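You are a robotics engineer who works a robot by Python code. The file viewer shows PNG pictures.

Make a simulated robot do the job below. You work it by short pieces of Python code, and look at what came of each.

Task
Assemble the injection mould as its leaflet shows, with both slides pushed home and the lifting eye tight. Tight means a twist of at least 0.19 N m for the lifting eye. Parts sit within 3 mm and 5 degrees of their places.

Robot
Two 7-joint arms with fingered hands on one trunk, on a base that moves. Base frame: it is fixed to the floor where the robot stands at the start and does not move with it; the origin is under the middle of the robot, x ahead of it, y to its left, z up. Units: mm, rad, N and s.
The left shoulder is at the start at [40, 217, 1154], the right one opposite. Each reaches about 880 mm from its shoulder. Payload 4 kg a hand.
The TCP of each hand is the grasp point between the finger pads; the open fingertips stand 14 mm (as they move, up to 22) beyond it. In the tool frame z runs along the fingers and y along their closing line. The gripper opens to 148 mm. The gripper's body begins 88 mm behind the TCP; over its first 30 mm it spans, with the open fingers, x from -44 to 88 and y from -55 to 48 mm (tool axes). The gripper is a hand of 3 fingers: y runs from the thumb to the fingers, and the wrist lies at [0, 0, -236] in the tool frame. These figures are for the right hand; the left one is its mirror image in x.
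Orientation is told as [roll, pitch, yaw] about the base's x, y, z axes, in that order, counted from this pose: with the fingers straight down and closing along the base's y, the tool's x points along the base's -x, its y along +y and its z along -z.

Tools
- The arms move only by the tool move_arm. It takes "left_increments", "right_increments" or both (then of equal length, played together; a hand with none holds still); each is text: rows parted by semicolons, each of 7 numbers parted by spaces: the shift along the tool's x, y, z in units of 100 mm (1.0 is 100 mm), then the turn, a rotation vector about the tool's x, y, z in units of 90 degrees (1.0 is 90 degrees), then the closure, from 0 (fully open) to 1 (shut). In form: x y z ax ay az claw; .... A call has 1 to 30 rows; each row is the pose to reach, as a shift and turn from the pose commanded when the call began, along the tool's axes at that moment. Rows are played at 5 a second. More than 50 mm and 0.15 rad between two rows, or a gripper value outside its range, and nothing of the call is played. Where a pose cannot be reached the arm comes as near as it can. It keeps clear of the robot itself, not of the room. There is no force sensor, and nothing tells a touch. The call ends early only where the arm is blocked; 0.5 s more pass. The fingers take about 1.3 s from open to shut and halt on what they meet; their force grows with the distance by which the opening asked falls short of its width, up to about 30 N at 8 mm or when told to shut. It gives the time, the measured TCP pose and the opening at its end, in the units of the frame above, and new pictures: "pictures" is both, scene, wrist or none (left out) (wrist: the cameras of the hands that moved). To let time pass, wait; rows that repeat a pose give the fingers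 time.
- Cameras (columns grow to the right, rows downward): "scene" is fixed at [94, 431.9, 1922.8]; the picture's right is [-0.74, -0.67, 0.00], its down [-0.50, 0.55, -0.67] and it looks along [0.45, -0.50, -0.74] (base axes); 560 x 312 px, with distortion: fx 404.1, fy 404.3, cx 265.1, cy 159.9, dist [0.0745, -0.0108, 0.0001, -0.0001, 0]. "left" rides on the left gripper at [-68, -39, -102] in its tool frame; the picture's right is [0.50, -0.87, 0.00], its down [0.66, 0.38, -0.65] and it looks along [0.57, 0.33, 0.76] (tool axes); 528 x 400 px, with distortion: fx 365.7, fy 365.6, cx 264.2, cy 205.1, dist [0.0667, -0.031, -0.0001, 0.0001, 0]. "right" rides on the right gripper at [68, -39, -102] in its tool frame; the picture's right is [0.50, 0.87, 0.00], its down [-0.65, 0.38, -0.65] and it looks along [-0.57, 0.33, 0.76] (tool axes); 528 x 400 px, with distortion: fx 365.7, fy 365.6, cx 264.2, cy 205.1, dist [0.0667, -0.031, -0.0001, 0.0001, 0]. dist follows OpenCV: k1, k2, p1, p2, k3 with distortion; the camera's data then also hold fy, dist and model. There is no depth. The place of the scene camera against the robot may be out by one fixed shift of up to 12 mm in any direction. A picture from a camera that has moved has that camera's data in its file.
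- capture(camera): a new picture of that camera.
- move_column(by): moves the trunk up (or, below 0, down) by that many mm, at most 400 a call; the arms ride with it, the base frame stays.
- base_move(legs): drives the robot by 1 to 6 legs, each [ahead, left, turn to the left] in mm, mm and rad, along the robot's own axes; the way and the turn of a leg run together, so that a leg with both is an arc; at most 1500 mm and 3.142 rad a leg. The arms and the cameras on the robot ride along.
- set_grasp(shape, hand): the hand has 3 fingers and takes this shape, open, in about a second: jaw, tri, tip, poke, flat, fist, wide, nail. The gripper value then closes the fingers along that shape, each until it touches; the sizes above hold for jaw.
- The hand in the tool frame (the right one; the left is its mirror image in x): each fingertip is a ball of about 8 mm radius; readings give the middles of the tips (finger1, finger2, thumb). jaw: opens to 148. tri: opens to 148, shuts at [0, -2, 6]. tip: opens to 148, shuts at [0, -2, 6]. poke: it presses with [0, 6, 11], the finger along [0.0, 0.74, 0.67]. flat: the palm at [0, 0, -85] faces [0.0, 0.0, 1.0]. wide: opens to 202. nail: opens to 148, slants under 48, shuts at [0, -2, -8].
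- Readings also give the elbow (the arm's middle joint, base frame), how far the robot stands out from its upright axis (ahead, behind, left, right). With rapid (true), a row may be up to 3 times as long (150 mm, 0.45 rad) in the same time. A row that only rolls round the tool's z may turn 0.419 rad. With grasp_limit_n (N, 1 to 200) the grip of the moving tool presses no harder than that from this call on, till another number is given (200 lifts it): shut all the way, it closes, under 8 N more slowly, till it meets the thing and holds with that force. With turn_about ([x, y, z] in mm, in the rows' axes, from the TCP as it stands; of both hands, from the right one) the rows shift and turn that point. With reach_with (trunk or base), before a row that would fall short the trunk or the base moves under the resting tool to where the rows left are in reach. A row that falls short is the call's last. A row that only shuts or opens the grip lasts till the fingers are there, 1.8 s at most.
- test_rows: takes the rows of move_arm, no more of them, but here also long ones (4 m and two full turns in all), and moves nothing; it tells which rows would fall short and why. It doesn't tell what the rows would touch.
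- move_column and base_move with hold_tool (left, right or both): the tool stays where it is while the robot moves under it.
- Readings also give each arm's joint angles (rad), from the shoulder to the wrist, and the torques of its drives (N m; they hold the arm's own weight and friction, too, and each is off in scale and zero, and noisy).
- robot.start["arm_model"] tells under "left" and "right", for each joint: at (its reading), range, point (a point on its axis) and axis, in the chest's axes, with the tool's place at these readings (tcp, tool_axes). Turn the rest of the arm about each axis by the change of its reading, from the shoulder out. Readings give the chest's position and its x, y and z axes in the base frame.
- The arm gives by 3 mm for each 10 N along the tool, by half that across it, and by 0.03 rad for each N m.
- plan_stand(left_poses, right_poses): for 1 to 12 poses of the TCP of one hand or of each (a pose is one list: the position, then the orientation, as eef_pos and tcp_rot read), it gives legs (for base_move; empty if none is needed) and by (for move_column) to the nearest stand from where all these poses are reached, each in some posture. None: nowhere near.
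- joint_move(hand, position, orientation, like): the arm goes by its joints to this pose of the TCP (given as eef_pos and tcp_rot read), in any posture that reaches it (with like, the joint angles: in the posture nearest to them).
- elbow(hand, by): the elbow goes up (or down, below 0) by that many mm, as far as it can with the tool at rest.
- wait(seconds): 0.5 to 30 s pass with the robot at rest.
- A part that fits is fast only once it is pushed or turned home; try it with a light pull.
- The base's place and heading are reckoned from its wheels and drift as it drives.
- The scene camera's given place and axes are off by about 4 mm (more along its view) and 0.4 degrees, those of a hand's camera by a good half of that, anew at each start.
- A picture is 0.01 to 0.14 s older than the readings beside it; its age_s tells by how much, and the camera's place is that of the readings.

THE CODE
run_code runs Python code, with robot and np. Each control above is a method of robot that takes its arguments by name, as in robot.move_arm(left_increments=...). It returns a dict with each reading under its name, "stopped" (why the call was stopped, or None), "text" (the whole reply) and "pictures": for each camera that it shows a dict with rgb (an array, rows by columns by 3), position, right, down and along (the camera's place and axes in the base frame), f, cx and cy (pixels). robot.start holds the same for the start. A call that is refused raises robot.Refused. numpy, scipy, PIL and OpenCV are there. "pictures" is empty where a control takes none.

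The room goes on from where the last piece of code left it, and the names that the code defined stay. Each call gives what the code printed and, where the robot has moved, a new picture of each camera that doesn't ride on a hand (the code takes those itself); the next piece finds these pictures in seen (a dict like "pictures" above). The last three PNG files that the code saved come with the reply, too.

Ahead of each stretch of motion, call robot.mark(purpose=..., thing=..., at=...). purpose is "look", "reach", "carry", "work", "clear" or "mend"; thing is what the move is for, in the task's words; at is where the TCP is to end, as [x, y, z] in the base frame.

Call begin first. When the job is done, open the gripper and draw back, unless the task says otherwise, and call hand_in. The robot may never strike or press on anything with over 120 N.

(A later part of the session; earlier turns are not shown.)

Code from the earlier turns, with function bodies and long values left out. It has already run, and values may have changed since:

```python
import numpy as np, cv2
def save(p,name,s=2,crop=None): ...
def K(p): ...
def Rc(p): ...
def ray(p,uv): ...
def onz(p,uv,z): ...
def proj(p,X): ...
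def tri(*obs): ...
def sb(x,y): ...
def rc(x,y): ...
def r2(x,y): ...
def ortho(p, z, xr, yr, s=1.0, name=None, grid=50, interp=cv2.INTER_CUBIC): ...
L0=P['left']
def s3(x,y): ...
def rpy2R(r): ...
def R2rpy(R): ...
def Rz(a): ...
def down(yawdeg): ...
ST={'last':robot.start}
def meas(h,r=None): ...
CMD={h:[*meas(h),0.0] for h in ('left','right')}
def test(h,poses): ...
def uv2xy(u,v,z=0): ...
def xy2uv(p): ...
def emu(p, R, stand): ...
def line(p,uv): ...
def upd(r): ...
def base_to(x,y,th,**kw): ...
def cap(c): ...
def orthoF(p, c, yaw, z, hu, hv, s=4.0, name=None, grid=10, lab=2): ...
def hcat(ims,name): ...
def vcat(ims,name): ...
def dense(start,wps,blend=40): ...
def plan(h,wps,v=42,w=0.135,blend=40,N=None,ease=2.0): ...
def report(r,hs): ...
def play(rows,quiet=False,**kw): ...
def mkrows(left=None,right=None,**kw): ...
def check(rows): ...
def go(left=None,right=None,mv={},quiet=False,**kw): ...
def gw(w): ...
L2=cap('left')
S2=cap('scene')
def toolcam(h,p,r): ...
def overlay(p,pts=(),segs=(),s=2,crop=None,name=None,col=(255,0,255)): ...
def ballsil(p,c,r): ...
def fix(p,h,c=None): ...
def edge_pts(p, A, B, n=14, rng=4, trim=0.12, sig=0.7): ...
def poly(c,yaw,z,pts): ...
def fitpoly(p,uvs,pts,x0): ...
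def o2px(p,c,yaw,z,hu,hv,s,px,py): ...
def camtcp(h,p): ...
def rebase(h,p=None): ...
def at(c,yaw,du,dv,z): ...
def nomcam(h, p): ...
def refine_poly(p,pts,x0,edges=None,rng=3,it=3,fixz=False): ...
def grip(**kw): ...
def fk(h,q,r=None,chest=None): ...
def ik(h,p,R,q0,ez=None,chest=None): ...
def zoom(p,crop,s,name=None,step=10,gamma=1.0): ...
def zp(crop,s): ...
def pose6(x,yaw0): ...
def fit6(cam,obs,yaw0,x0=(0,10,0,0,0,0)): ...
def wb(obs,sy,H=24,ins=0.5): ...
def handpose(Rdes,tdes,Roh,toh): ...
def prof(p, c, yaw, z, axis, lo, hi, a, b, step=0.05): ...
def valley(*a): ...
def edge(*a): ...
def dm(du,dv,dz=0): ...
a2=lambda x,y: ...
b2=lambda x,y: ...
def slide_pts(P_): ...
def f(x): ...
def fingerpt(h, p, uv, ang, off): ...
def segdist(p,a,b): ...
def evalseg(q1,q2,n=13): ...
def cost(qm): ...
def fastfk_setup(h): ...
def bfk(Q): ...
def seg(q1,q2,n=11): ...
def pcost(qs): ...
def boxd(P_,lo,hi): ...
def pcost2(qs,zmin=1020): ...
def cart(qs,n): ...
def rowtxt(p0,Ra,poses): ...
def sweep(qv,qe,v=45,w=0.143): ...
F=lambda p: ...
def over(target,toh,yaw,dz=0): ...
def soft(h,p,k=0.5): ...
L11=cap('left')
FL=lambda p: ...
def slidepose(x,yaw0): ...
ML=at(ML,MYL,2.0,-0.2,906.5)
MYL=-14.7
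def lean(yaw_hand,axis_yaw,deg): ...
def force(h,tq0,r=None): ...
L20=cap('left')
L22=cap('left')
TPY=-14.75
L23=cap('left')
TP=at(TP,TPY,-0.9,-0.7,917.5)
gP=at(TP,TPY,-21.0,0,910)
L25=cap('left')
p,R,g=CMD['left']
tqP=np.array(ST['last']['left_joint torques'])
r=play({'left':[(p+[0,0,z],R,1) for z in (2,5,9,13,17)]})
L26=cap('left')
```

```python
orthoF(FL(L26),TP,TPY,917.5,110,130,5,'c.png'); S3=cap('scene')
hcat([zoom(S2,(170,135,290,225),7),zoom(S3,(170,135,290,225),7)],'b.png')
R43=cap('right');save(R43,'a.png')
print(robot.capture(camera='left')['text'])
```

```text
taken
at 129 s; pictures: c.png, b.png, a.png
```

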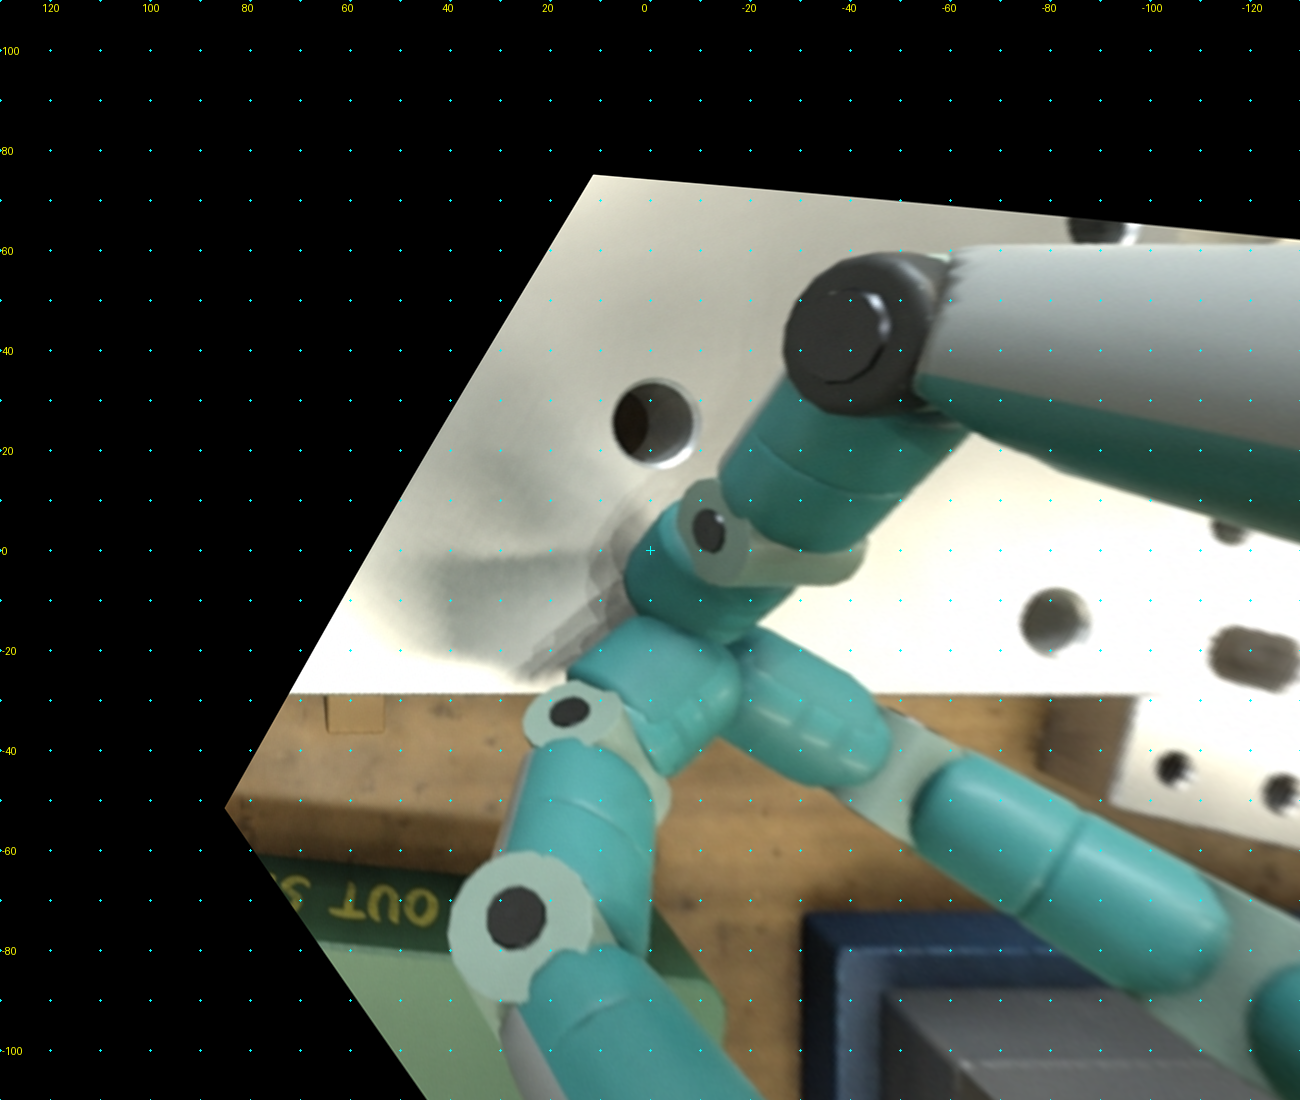

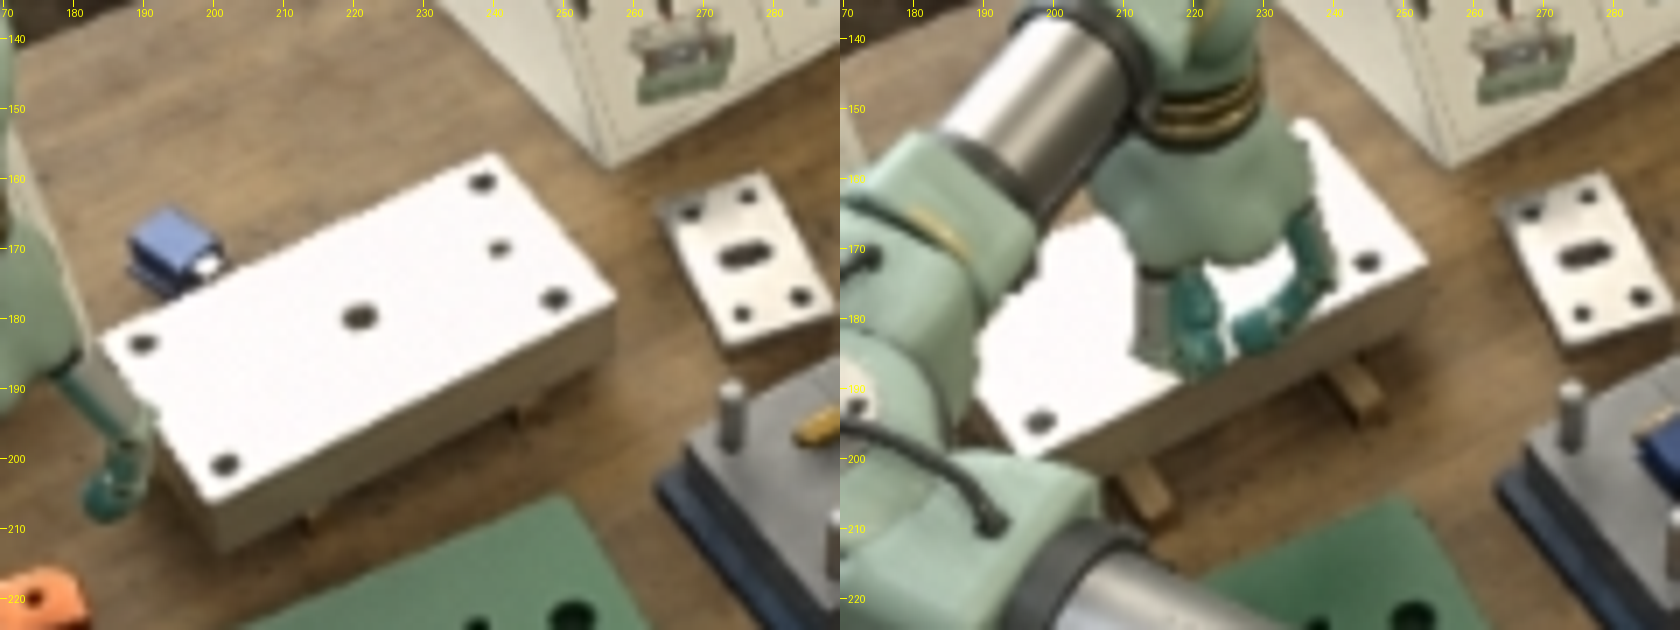

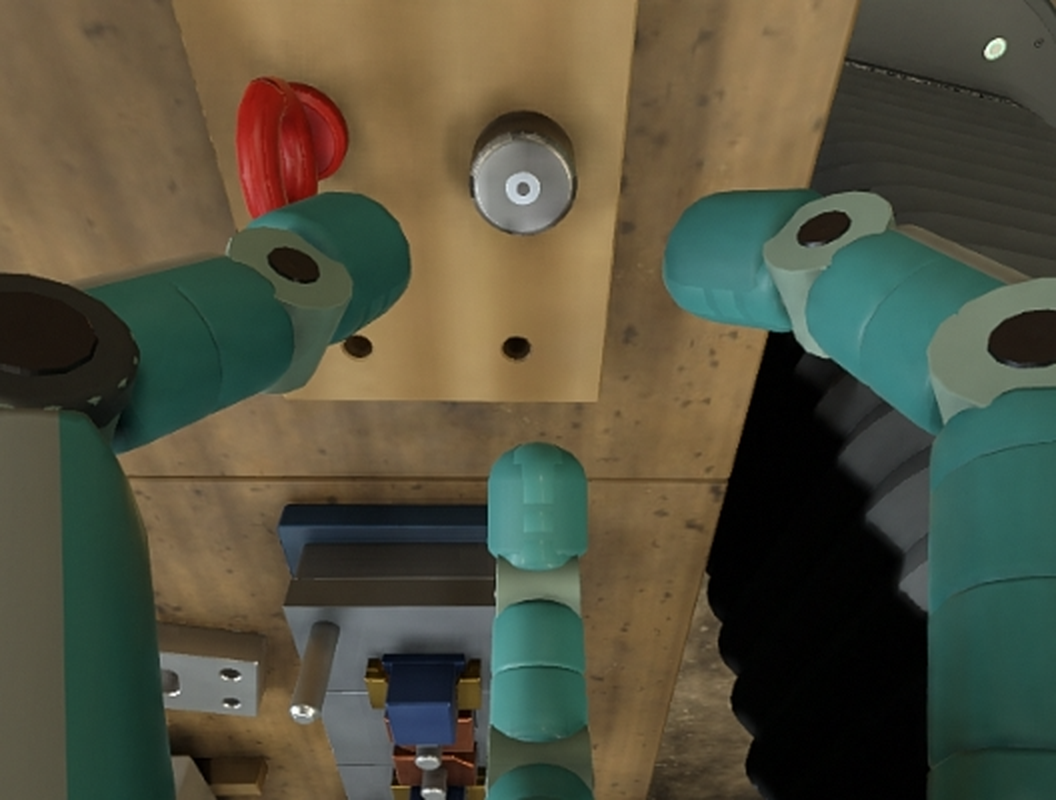

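```python
print('thumb r81',fingerpt('left',L25,r2(1043,143),270,10.5),' open jaw thumb',fingerpt('left',L0,r2(1040,142),270,10.5),'finger',fingerpt('left',L0,r2(2,146),30,10.5))
print('r68 finger',fingerpt('left',L20,r2(45,163),30,10.5),'thumb',fingerpt('left',L20,r2(963,180),270,10.5))
TP2=at(TP,TPY,25.6,-1.2,917.5)
for nm,X in (('leaflet512 corner',onz(FL(L22),r2(868,318),860)),('leaflet407',uv2xy(833,191,860)),('die plate',onz(FL(L22),r2(780,352),860))): print(nm,(Rz(np.radians(-TPY))@(X-TP2)).round())
gP=at(TP2,TPY,0,-39,905.5); p,R,g=CMD['left']
rows=mkrows(left=[(p+[0,0,32],R,0.75),(gP+[0,0,58],down(TPY),0.2),(gP+[0,0,40],down(TPY),0.2)],v=25,blend=14); print(check(rows),len(rows['left']))
```

```text
thumb r81 [77.28 18.29]  open jaw thumb [77.18 17.85] finger [75.65 17.14]
r68 finger [71.3  16.67] thumb [68.7  18.38]
leaflet512 corner [  31. -174.  -57.]
leaflet407 [ 63.  97. -58.]
die plate [  -9. -172.  -57.]
every row is in reach
left fingertips at the last pose, as now bent (base frame): [[770.0, -129.0, 943.0], [750.0, -122.0, 943.0], [756.0, -144.0, 943.0]] 16
at 129 s; pictures: scene
```

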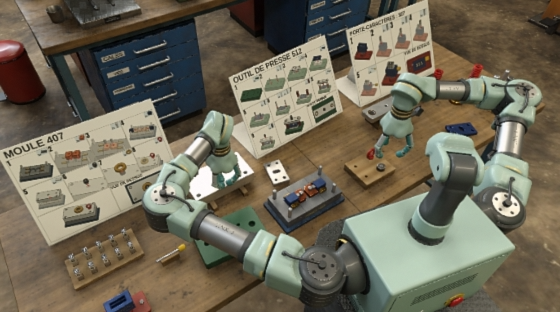

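```python
import inspect
print(CMD)
print({k:len(v) for k,v in rows.items()})
for r_ in rows['left']: print(np.round(r_[0],1),round(r_[2],2))
pl=cap('left'); ps=cap('scene'); 
save(pl,'a.png') if False else None
```

```text
{'left': [array([724.07, -81.44, 927.  ]), array([[-0.25, -0.97,  0.  ],
       [-0.97,  0.25, -0.  ],
       [ 0.  , -0.  , -1.  ]]), 1], 'right': [array([ 401.73, -491.64,  985.  ]), array([[-0.69, -0.72,  0.  ],
       [-0.72,  0.69,  0.  ],
       [-0.  ,  0.  , -1.  ]]), 0.6621621621621622]}
{'left': 16}
[724.1 -81.4 931.8] 0.96
[724.1 -81.5 946.1] 0.85
[726.6 -85.1 956.6] 0.73
[728.5 -87.9 958.7] 0.69
[731.  -91.6 959.8] 0.64
[734.  -95.9 960.3] 0.59
[ 737.  -100.2  960.7] 0.55
[ 740.  -104.6  961.1] 0.5
[ 742.9 -108.9  961.4] 0.45
[ 745.9 -113.3  961.8] 0.4
[ 748.9 -117.6  962.2] 0.36
[ 751.9 -122.   962.6] 0.31
[ 754.8 -126.2  962.9] 0.26
[ 757.  -129.5  961.8] 0.22
[ 758.9 -132.2  951.7] 0.2
[ 758.9 -132.2  945.5] 0.2
at 129 s; pictures: none, as the robot has not moved
```

```python
pl=cap('left'); ps=cap('scene'); pr=cap('right')
zoom(pl,(0,0,528,400),2,'a.png'); zoom(ps,(0,0,560,312),3,'b.png'); zoom(pr,(0,0,528,400),2,'c.png')
print(ST['last']['text'])
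```

```text
time_s: 127.9
left_eef_pos: [723.3, -80.6, 937.7]
left_tcp_rot: [-0.014, 0.01, 1.308]
left_grip_width: 35.3
left_shape: wide
left_fingertips: [[-31.2, -0.7, 3.9], [41.5, 10.3, 10.0], [0.1, -35.4, 9.1]]
left_joint angles: [1.667, 0.84, -1.641, 1.674, -2.117, 1.88, 0.436]
left_joint torques: [14.34, 0.8, 5.79, -2.48, -1.73, -0.54, 0.3]
left_elbow: [615.0, 184.3, 1175.6]
right_eef_pos: [397.4, -495.8, 986.8]
right_tcp_rot: [0.001, 0.001, 0.803]
right_grip_width: 49.0
right_shape: tip
right_fingertips: [[28.7, 16.5, 5.8], [-29.0, 16.4, 5.5], [-0.6, -32.9, 5.7]]
right_joint angles: [1.796, 0.89, -1.613, 2.086, -2.037, 1.979, 0.843]
right_joint torques: [17.28, -3.71, 7.25, -1.65, -0.21, -0.02, 0.04]
right_elbow: [169.5, -650.8, 1204.9]
left joints allow a turn about the tool's z of: [3.491, -2.967]
trunk travel left (down, up): [-321.0, 185.0]
robot x, y, heading: [128.1, -96.2, -0.47]
stands out: [591.0, 276.0, 537.0, 547.0]
chest position: [132.7, -97.7, 1150.0]
chest axes: [[0.8913, -0.4534, -0.0019], [0.4534, 0.8913, 0.0008], [0.0014, -0.0016, 1.0]]
at 129 s; pictures: a.png, b.png, c.png
```

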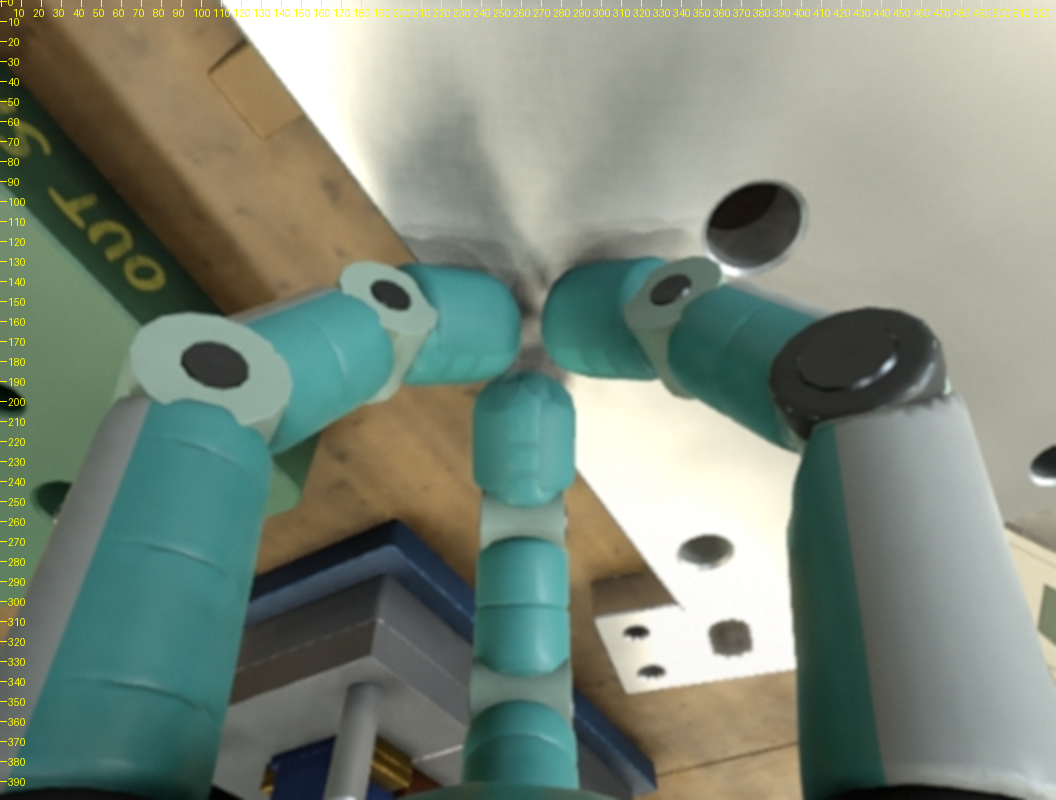

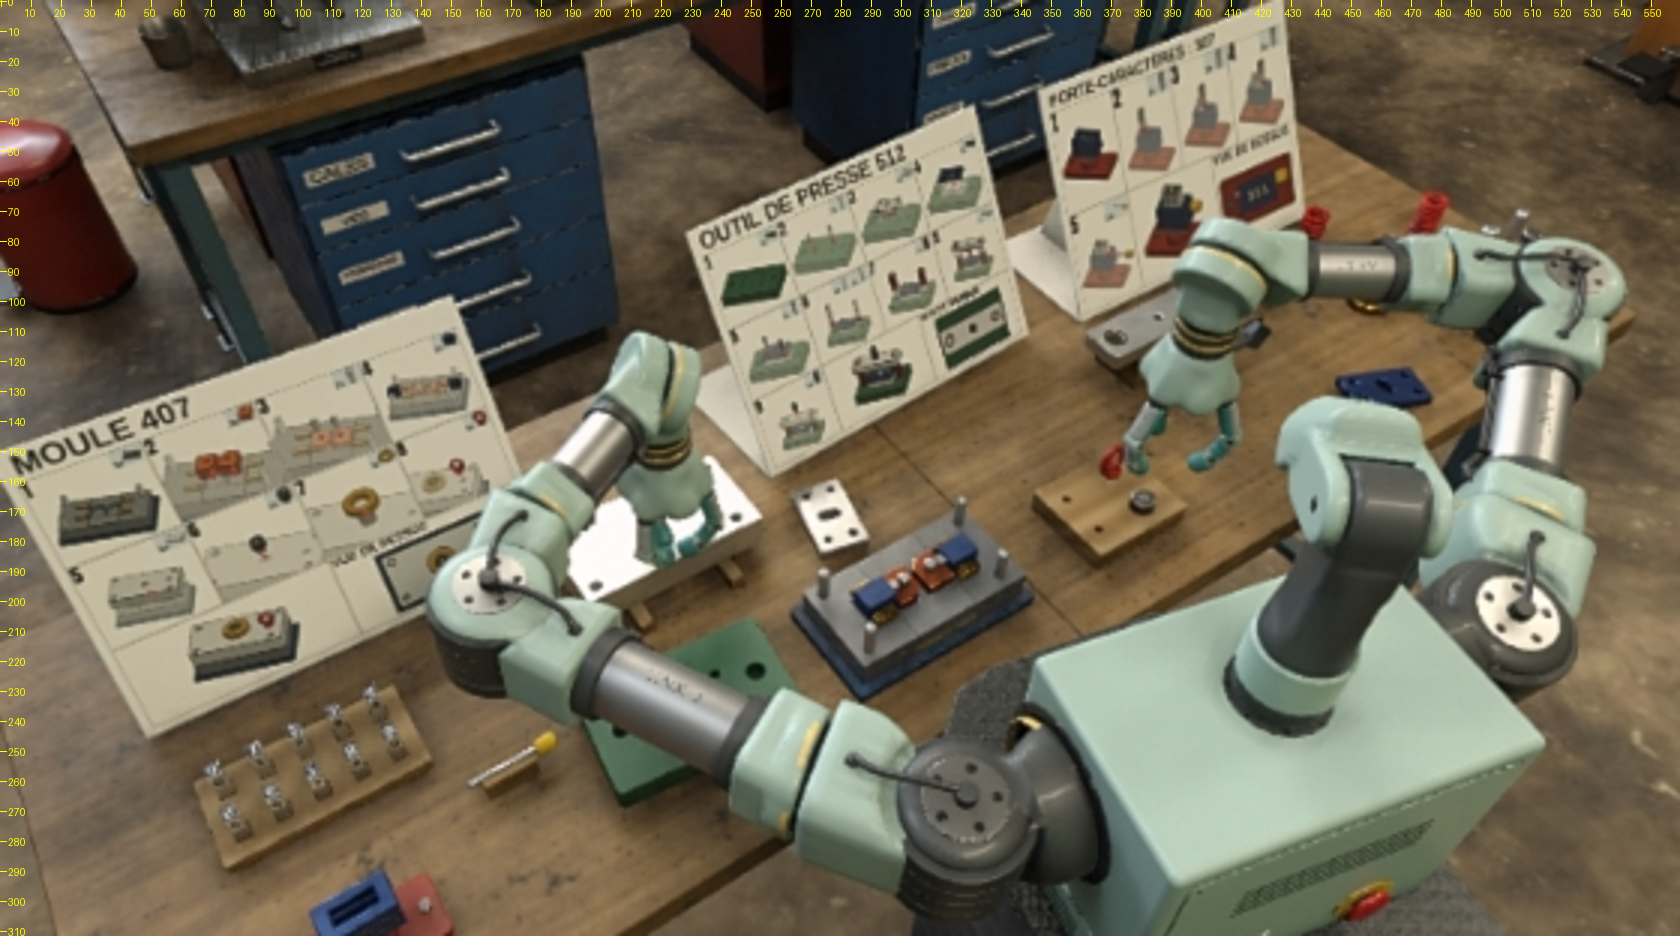

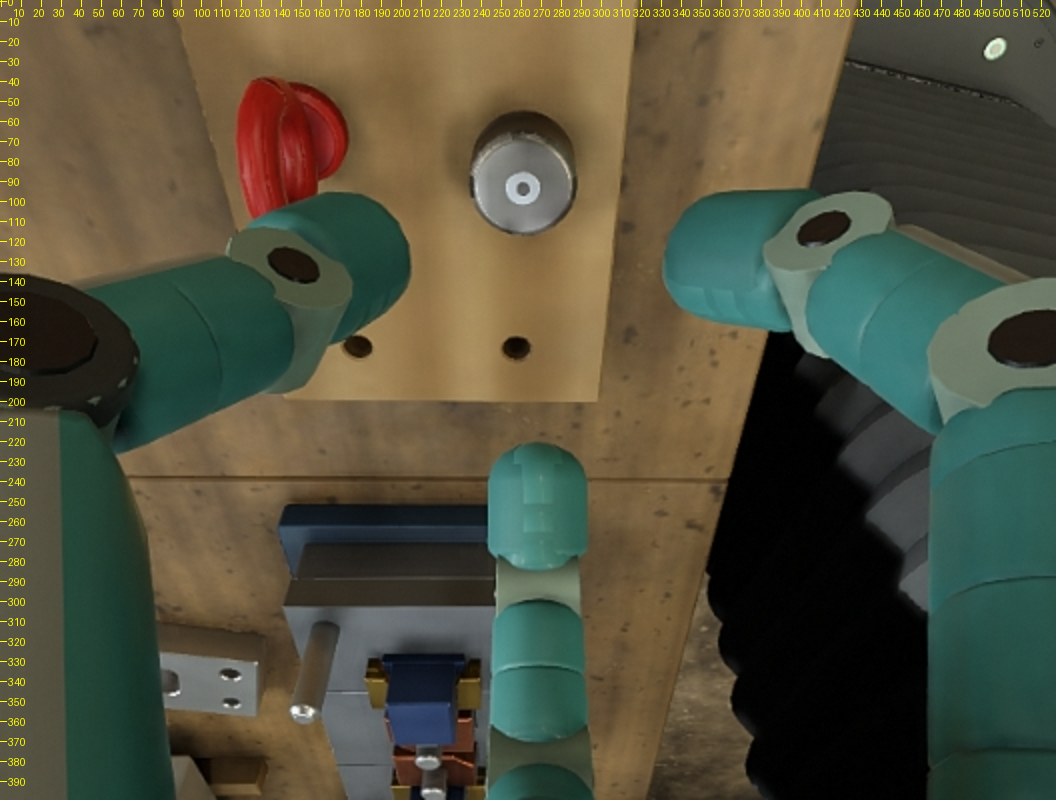

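```python
robot.mark(purpose='mend',thing='top plate',at=[float(x) for x in gP])
print(check(rows))
r=play(rows)
pl=cap('left'); save(pl,'a.png',2)
cam=FL(pl)
im=orthoF(cam,TP2,TPY,917.5,110,140,3.5,'b.png')
tp,R=meas('left'); print(camtcp('left',pl))
for t_ in r['left_fingertips']:
    w_=camtcp('left',pl)+R@np.array(t_); print(np.round(Rz(np.radians(-TPY))@(w_-TP2),1))
```

```text
every row is in reach
left fingertips at the last pose, as now bent (base frame): [[770.0, -129.0, 943.0], [750.0, -122.0, 943.0], [756.0, -144.0, 943.0]]
left pos [ 759.5 -130.8  944.4] rpy [ -0.06   0.06 -14.95] err [ 0.6   1.38 -1.1 ] [-0.04  0.07 -0.2 ] w 160.8
   tips [[-77.5, 43.4, 2.3], [77.3, 43.9, 2.5], [0.4, -88.7, 2.1]] q [1.777, 0.653, -1.824, 1.405, -1.939, 1.773, -1.187] tq [17.51, -1.06, 7.64, -1.06, -0.21, -0.11, 0.16]
t 132.2 stopped None
[ 757.83 -130.5   945.73]
[76.2  5.5 25.8]
[-78.6   6.5  25.8]
[  -2.2 -126.4   26.2]
at 132 s; pictures: scene, a.png, b.png
```

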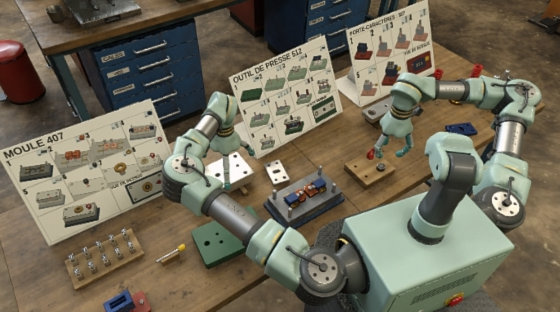

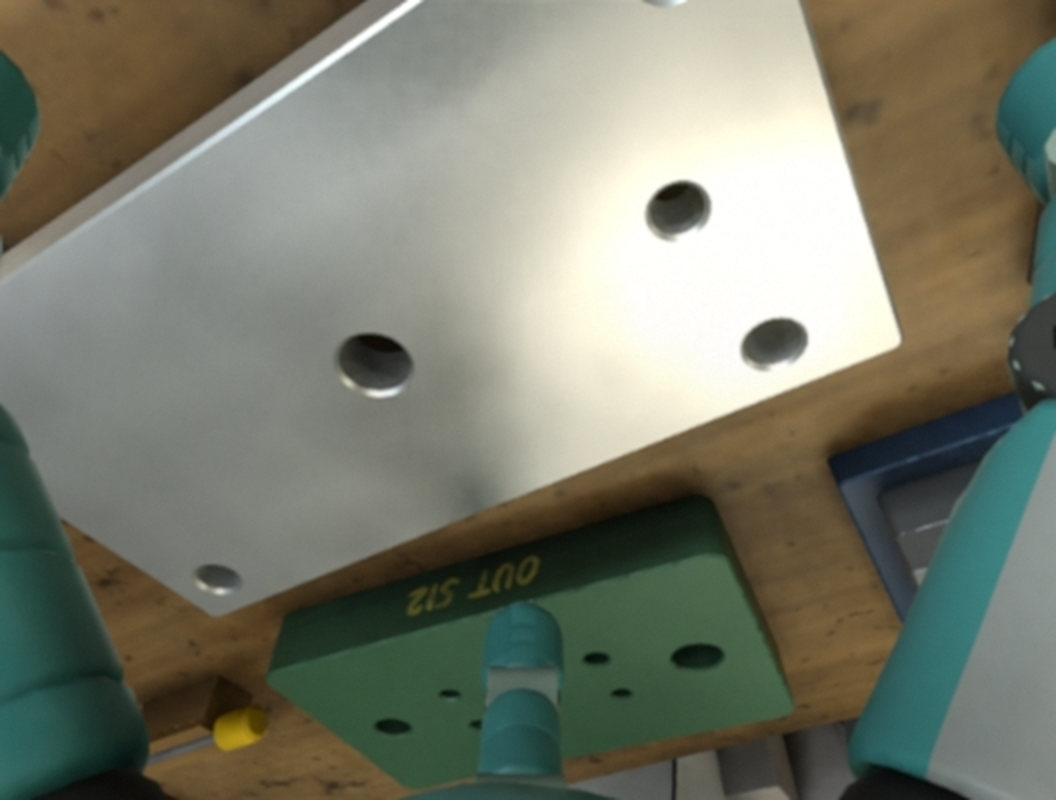

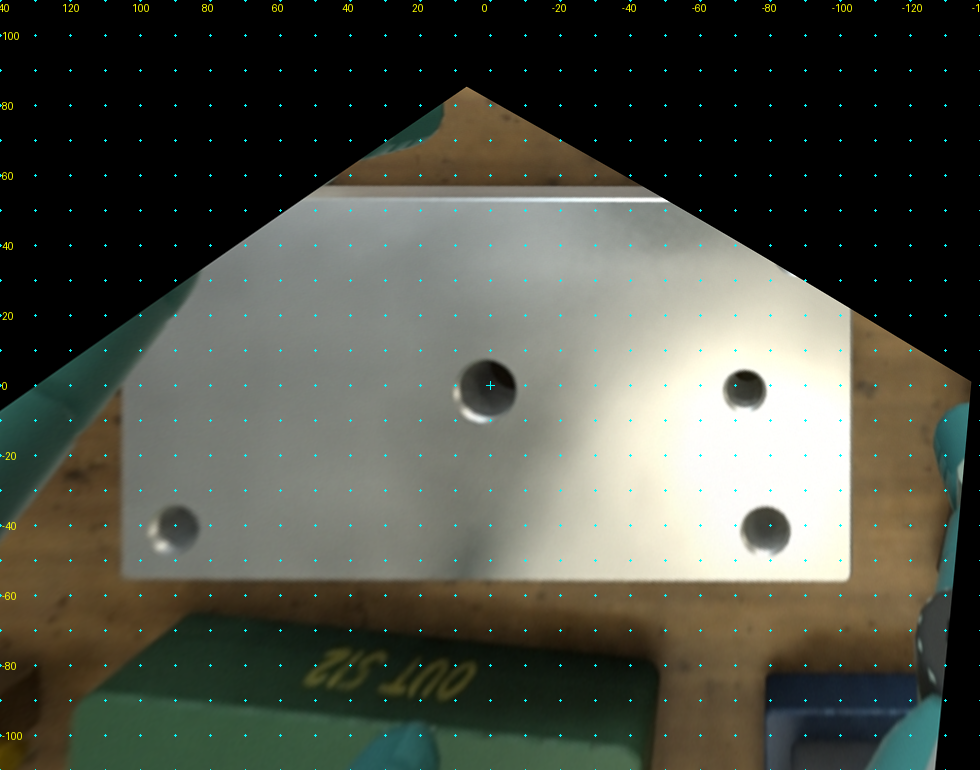

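```python
gP2=CMD['left'][0].copy(); gP2[2]=907.0
r=go(left=[(gP2,down(TPY),0.27)])
tq_free=np.array(r['left_joint torques'])
r=play({'left':[(gP2,down(TPY),1.0)]*6})
pl=cap('left'); save(pl,'a.png',2)
cam=FL(pl)
im=orthoF(cam,TP2,TPY,917.5,110,140,3.5,'b.png')
tp,R=meas('left'); print(camtcp('left',pl),force('left',tq_free))
for t_ in r['left_fingertips']:
    w_=camtcp('left',pl)+R@np.array(t_); print(np.round(Rz(np.radians(-TPY))@(w_-TP2),1))
```

```text
left pos [ 757.4 -131.2  906.2] rpy [ -0.23  -0.11 -14.95] err [-1.5   0.98 -0.8 ] [-0.25 -0.05 -0.2 ] w 143.9
   tips [[-63.4, 35.1, 9.7], [62.6, 35.9, 8.6], [0.6, -77.4, 6.9]] q [1.702, 0.656, -1.819, 1.417, -1.962, 1.7, -1.14] tq [16.86, -0.77, 7.24, -0.88, 0.21, 0.18, 0.07]
t 133.2 stopped None
left pos [ 756.9 -133.5  907.5] rpy [ -0.34   0.06 -15.13] err [-2.   -1.32  0.5 ] [-0.32  0.14 -0.38] w 125.2
   tips [[-60.9, 33.6, 8.4], [58.4, 30.0, 7.0], [0.1, -67.8, 7.3]] q [1.702, 0.654, -1.817, 1.419, -1.958, 1.698, -1.138] tq [18.14, 0.94, 6.32, -2.69, -1.0, 0.16, 0.03]
t 135.8 stopped None
[ 757.26 -133.13  907.83] [3.85 4.26 1.34]
[ 59.8  -7.2 -18.3]
[-59.6 -10.  -16.8]
[  -1.9 -108.2  -16.6]
at 136 s; pictures: scene, a.png, b.png
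```

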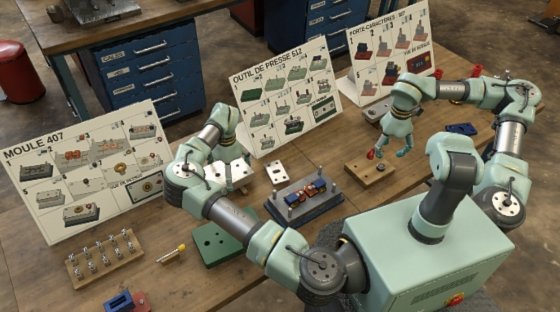

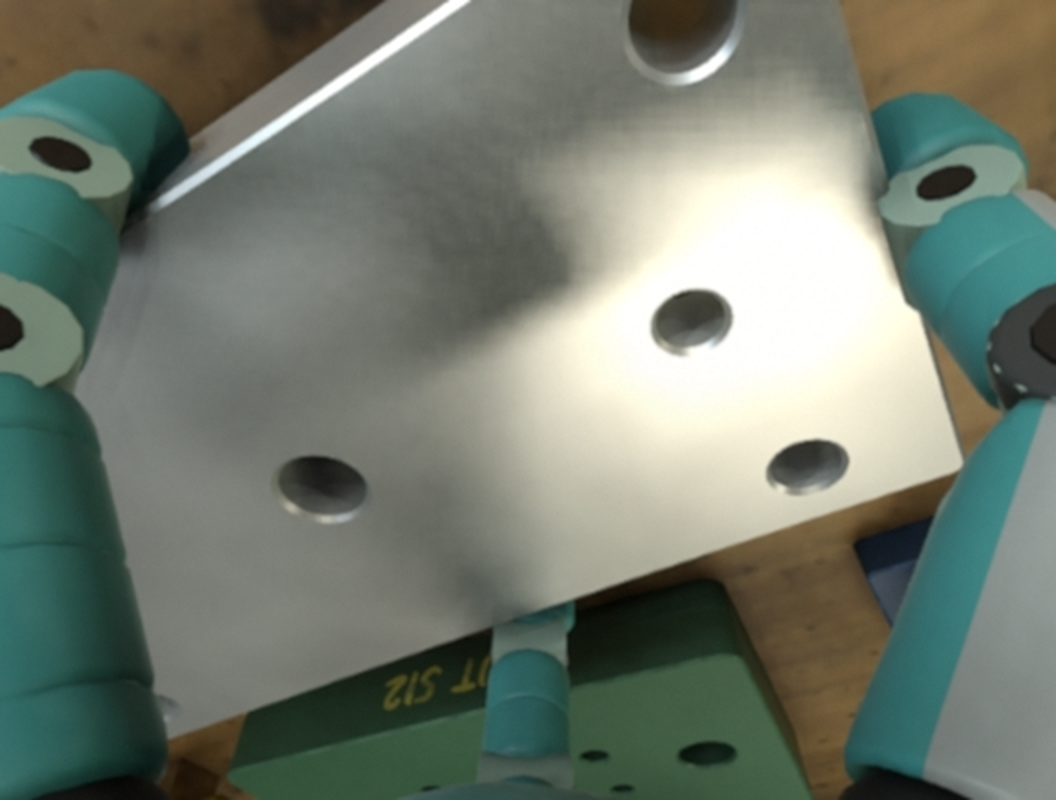

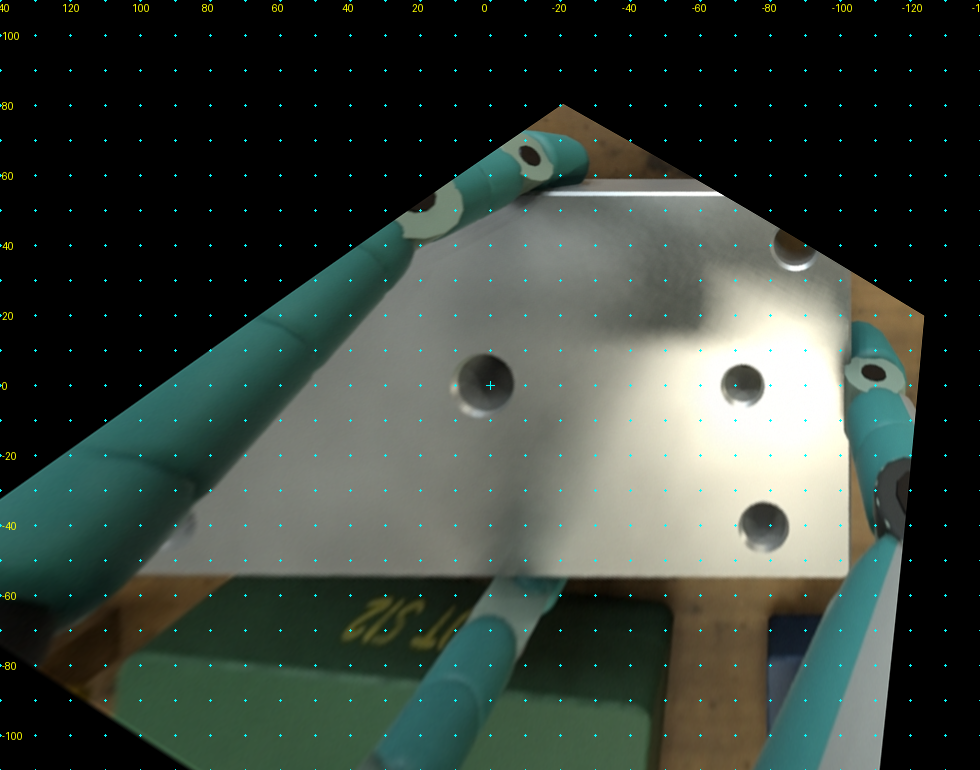

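```python
PL0=pl; tq_g=np.array(ST['last']['left_joint torques'])
robot.mark(purpose='carry',thing='top plate',at=[float(gP2[0]),float(gP2[1]),float(gP2[2]+12)])
r=play({'left':[(gP2+[0,0,dz],down(TPY),1.0) for dz in (2,5,8,11,12)]})
pl=cap('left'); save(pl,'a.png',2)
cam=FL(pl)
im=orthoF(cam,TP2,TPY,917.5+8,110,140,3.5,'b.png')
tp,R=meas('left'); print(camtcp('left',pl),force('left',tq_free),force('left',tq_g))
ps=cap('scene'); zoom(ps,(170,130,300,230),8,'c.png')
```

```text
left pos [ 759.2 -130.6  913.1] rpy [ -0.8    0.29 -14.73] err [ 0.3   1.58 -5.9 ] [-0.7   0.48  0.03] w 124.7
   tips [[-60.9, 33.6, 8.4], [58.4, 30.0, 7.0], [0.6, -63.0, 8.1]] q [1.716, 0.663, -1.813, 1.417, -1.948, 1.71, -1.152] tq [25.5, 0.49, 11.8, -2.21, -0.65, -0.2, 0.16]
t 137.3 stopped None
[ 758.97 -130.01  914.8 ] [ 3.43  1.42 15.61] [-0.36 -2.94 14.22]
at 137 s; pictures: scene, a.png, b.png, c.png
```

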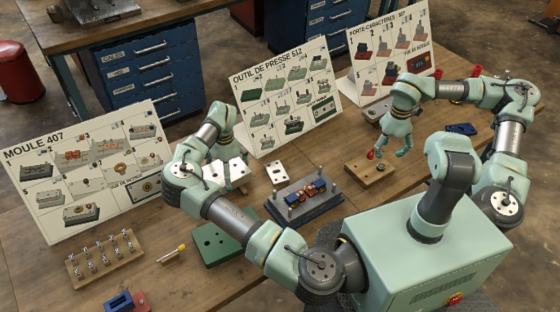

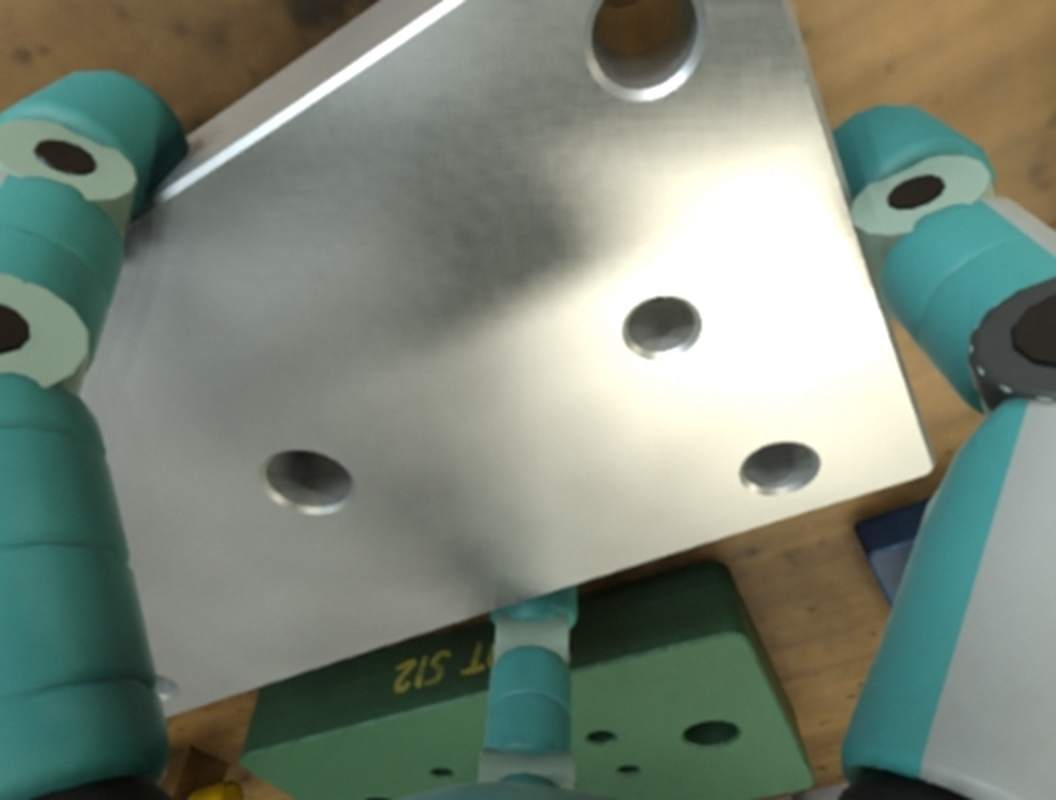

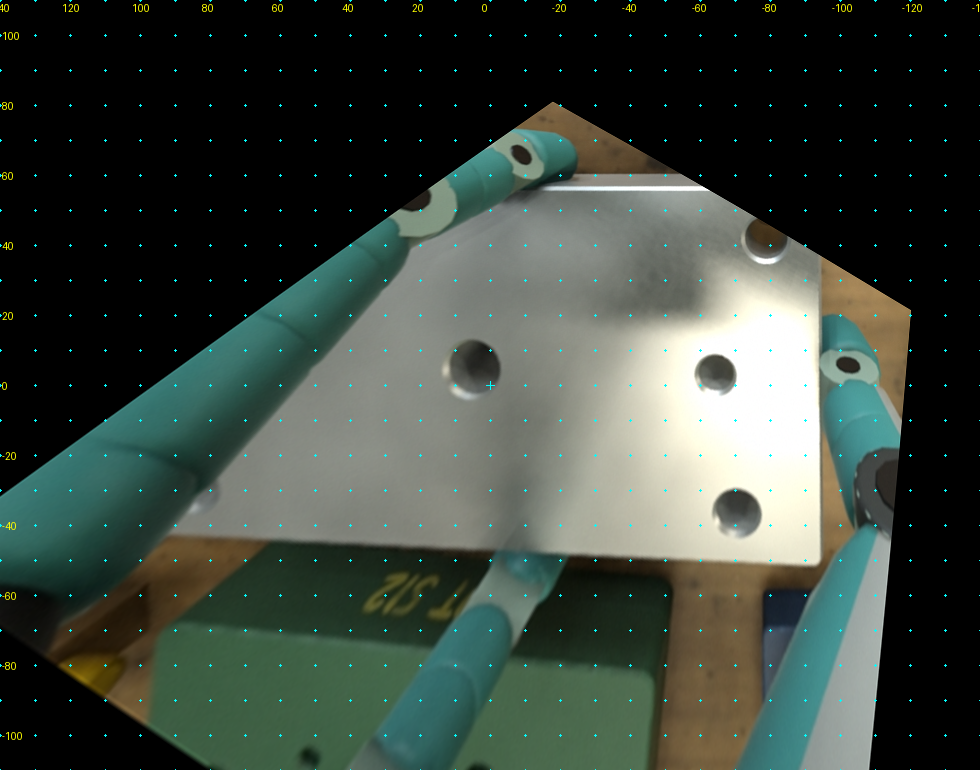

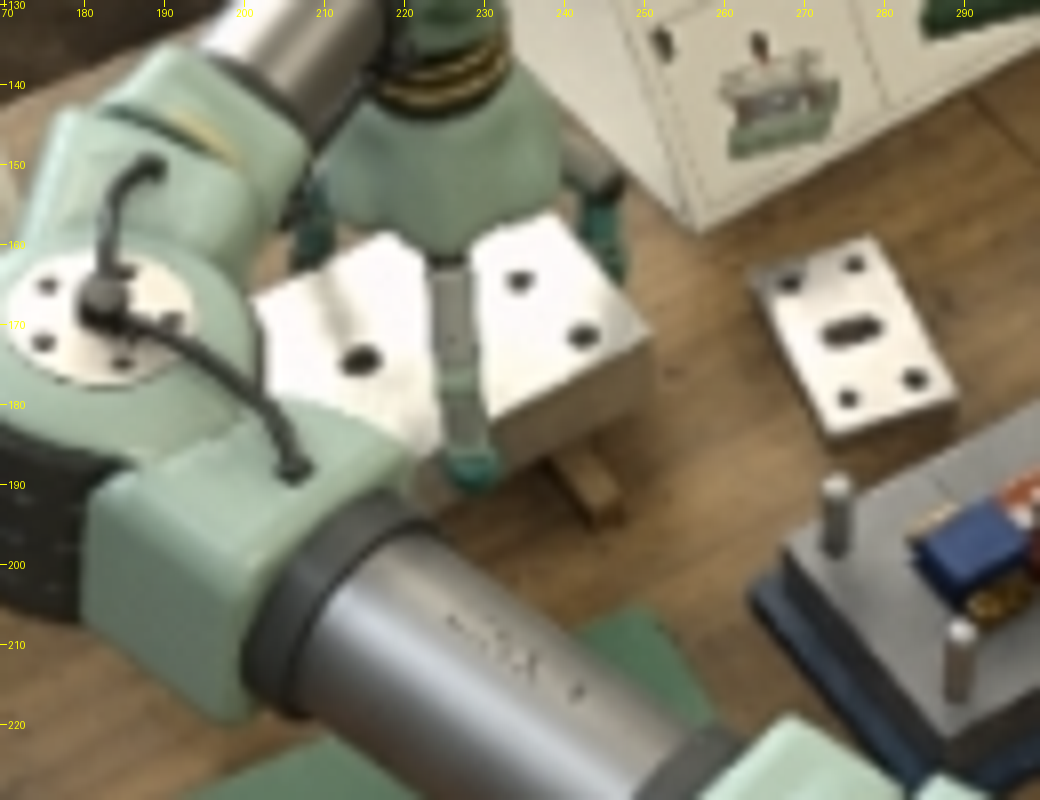

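```python
PL1=pl
def pobs(c,e,fr,br,cor,fl=None):
    o=[((0,0,0),r2(*c)),((0,-74,0),r2(*e)),((-40,-79.7,0),r2(*fr)),((40,-89.2,0),r2(*br)),((-54.5,-104.3,0),r2(*cor))]
    if fl: o.append(((-40,89.2,0),r2(*fl)))
    return o
o0=pobs((321,489),(692,322),(807,466),(683,22),(965,465))
o1=pobs((307,482),(662,327),(780,468),(645,38),(936,469))
for p_,o in ((PL0,o0),(PL1,o1)):
    x,e=fit6(FL(p_),o,TPY,x0=(*TP2,0,0,0)); R,t=pose6(x,TPY)
    print(np.round(Rz(np.radians(-TPY))@(t-TP2),1),np.round(Rz(np.radians(-TPY))@x[3:],2),e)
pl=cap('left'); zoom(pl,(0,0,528,400),2,'a.png')
```

```text
[-0.2  1.8 -0.1] [-0.75 -1.32  0.3 ] 1.2150725916947636
[0.8 9.6 2.7] [-2.8  -1.04  0.61] 1.101424852944433
at 137 s; pictures: a.png
```

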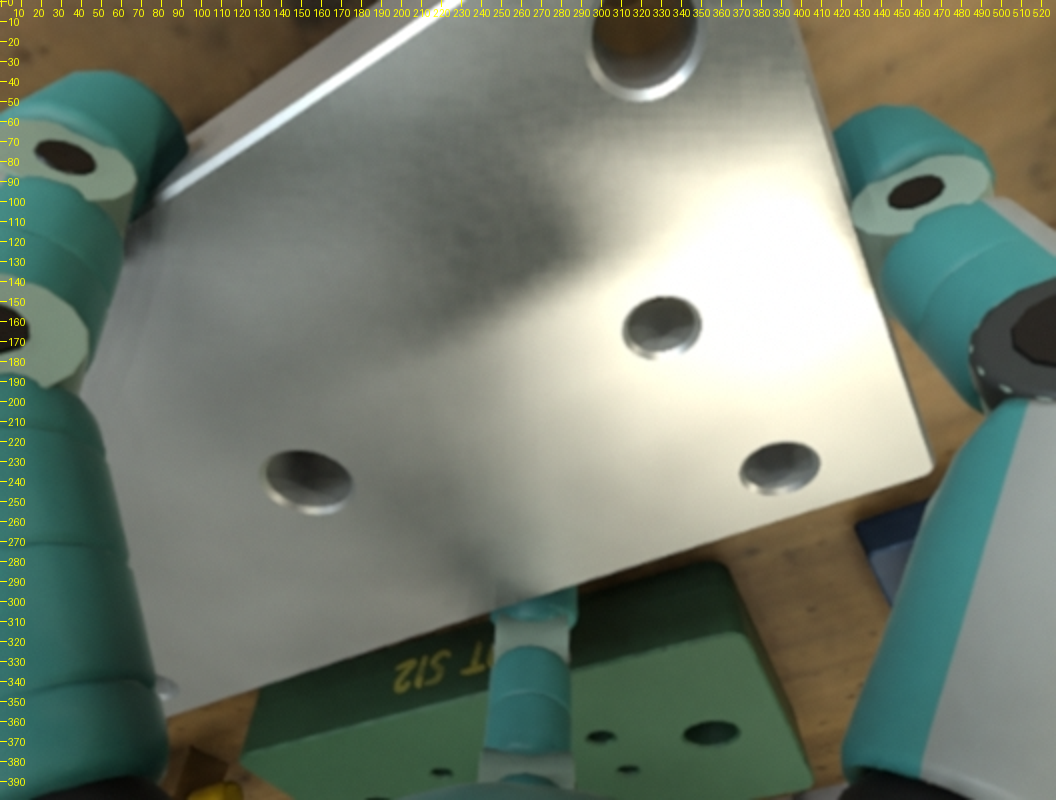

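```python
robot.mark(purpose='carry',thing='top plate',at=[float(gP2[0]),float(gP2[1]),float(gP2[2]+20)])
r=play({'left':[(gP2+[0,0,dz],down(TPY),1.0) for dz in (13.5,16,18.5,20)]})
pl=cap('left'); PL2=pl; save(pl,'a.png',2)
print(camtcp('left',pl),force('left',tq_free),force('left',tq_g))
ps=cap('scene'); zoom(ps,(170,130,300,230),8,'c.png')
```

```text
left pos [ 759.9 -131.6  927.6] rpy [ -0.63  -0.11 -14.95] err [1.   0.58 0.6 ] [-0.64  0.05 -0.2 ] w 122.6
   tips [[-61.9, 29.4, 10.4], [56.8, 26.7, 7.8], [-0.5, -58.5, 7.4]] q [1.744, 0.66, -1.817, 1.417, -1.948, 1.733, -1.162] tq [25.58, -0.87, 10.91, -1.69, -0.6, 0.3, 0.19]
t 138.7 stopped None
[ 760.46 -131.87  928.14] [ 1.96  3.24 15.71] [-1.8  -1.16 14.22]
at 139 s; pictures: scene, a.png, c.png
```

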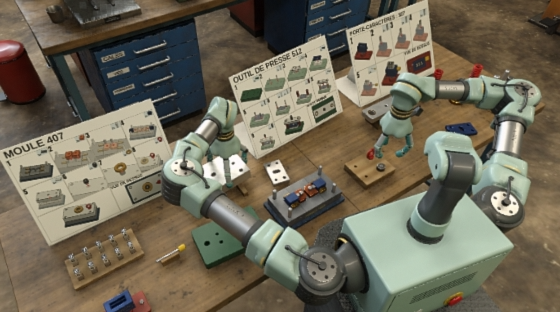

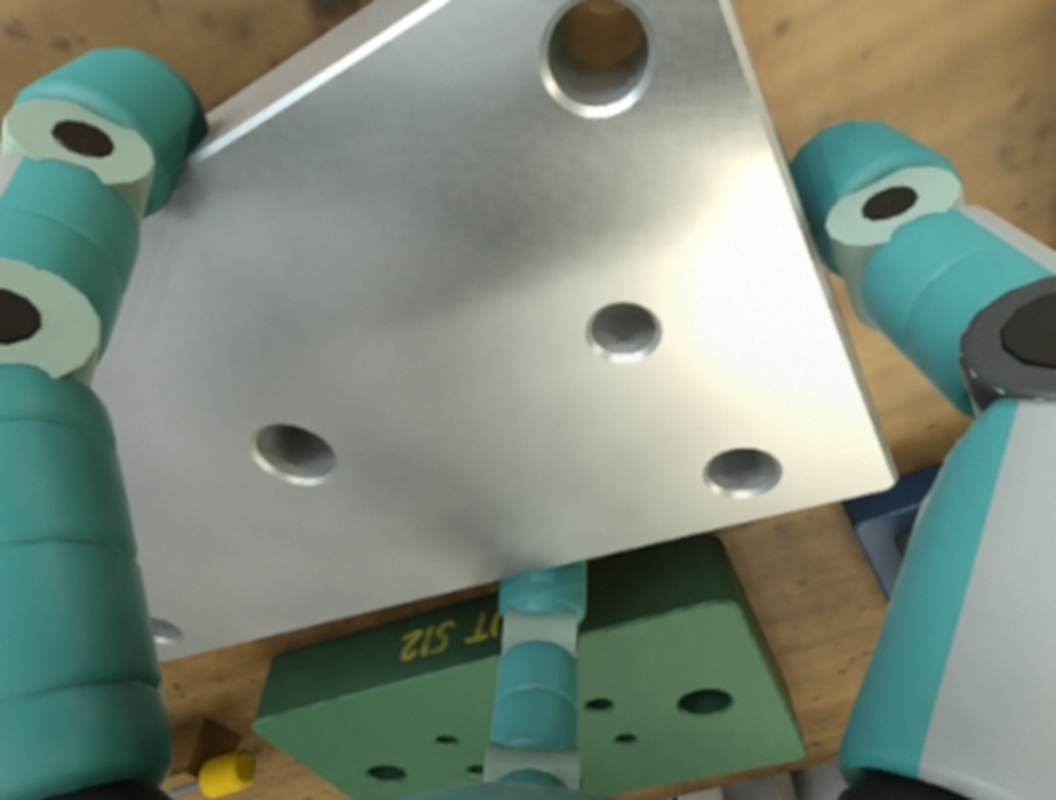

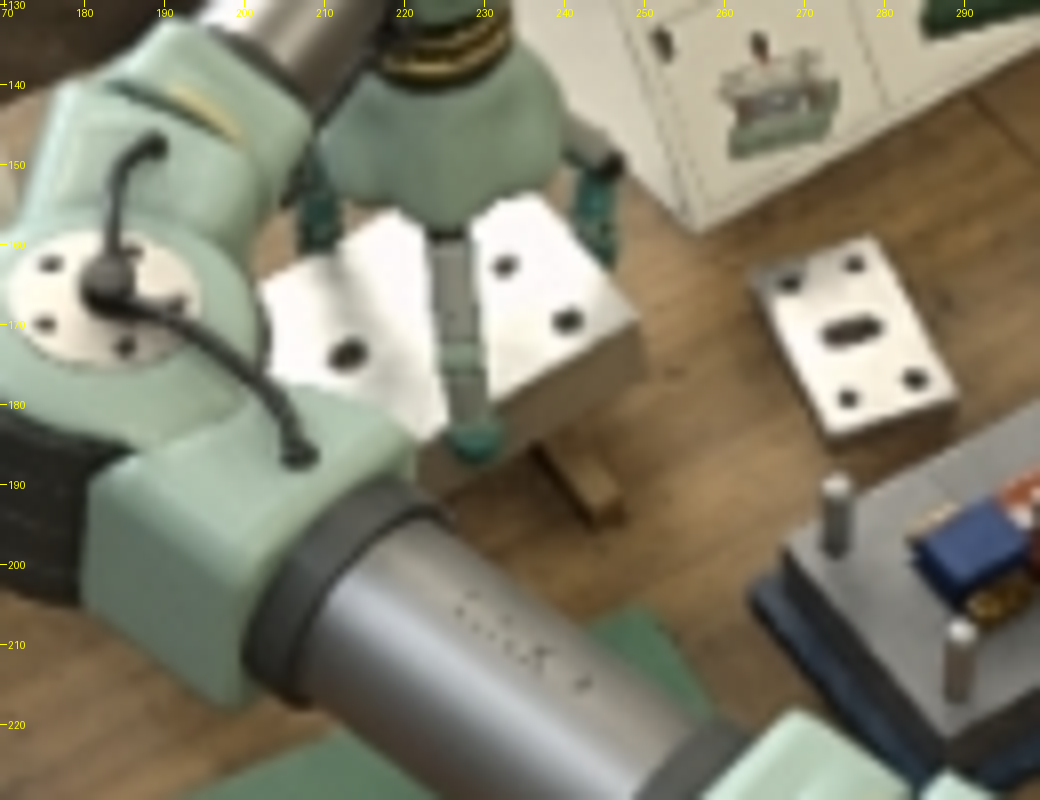

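```python
o2=pobs((293,455),(624,333),(742,473),(597,53),(897,486),(152,631))
for p_,o in ((PL0,o0),(PL1,o1),(PL2,o2)):
    x,e=fit6(FL(p_),o,TPY,x0=(*TP2,0,0,0)); R,t=pose6(x,TPY)
    print(np.round(Rz(np.radians(-TPY))@(t-TP2),1),np.round(Rz(np.radians(-TPY))@x[3:],2),e)
r=ST['last'];tp,R=meas('left')
for t_ in r['left_fingertips']:
    w_=camtcp('left',PL2)+R@np.array(t_); print(np.round(Rz(np.radians(-TPY))@(w_-TP2),1))
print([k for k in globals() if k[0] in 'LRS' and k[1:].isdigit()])
```

```text
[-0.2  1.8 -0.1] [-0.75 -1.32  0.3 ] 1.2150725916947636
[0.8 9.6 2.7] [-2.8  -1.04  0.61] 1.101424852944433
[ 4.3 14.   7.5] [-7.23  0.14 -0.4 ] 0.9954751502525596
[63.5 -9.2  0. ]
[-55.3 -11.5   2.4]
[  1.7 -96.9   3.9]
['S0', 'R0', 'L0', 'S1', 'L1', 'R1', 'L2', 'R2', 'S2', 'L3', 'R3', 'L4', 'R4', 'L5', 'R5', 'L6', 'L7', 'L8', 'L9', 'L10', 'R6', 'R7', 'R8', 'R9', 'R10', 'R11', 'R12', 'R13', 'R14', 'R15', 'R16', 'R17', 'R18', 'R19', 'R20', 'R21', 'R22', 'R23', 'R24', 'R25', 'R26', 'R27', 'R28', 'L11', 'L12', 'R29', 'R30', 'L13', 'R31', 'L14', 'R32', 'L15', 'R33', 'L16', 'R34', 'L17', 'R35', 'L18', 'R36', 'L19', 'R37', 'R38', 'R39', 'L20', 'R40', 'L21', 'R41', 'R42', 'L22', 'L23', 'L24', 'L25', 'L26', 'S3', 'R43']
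at 139 s; pictures: none, as the robot has not moved
```

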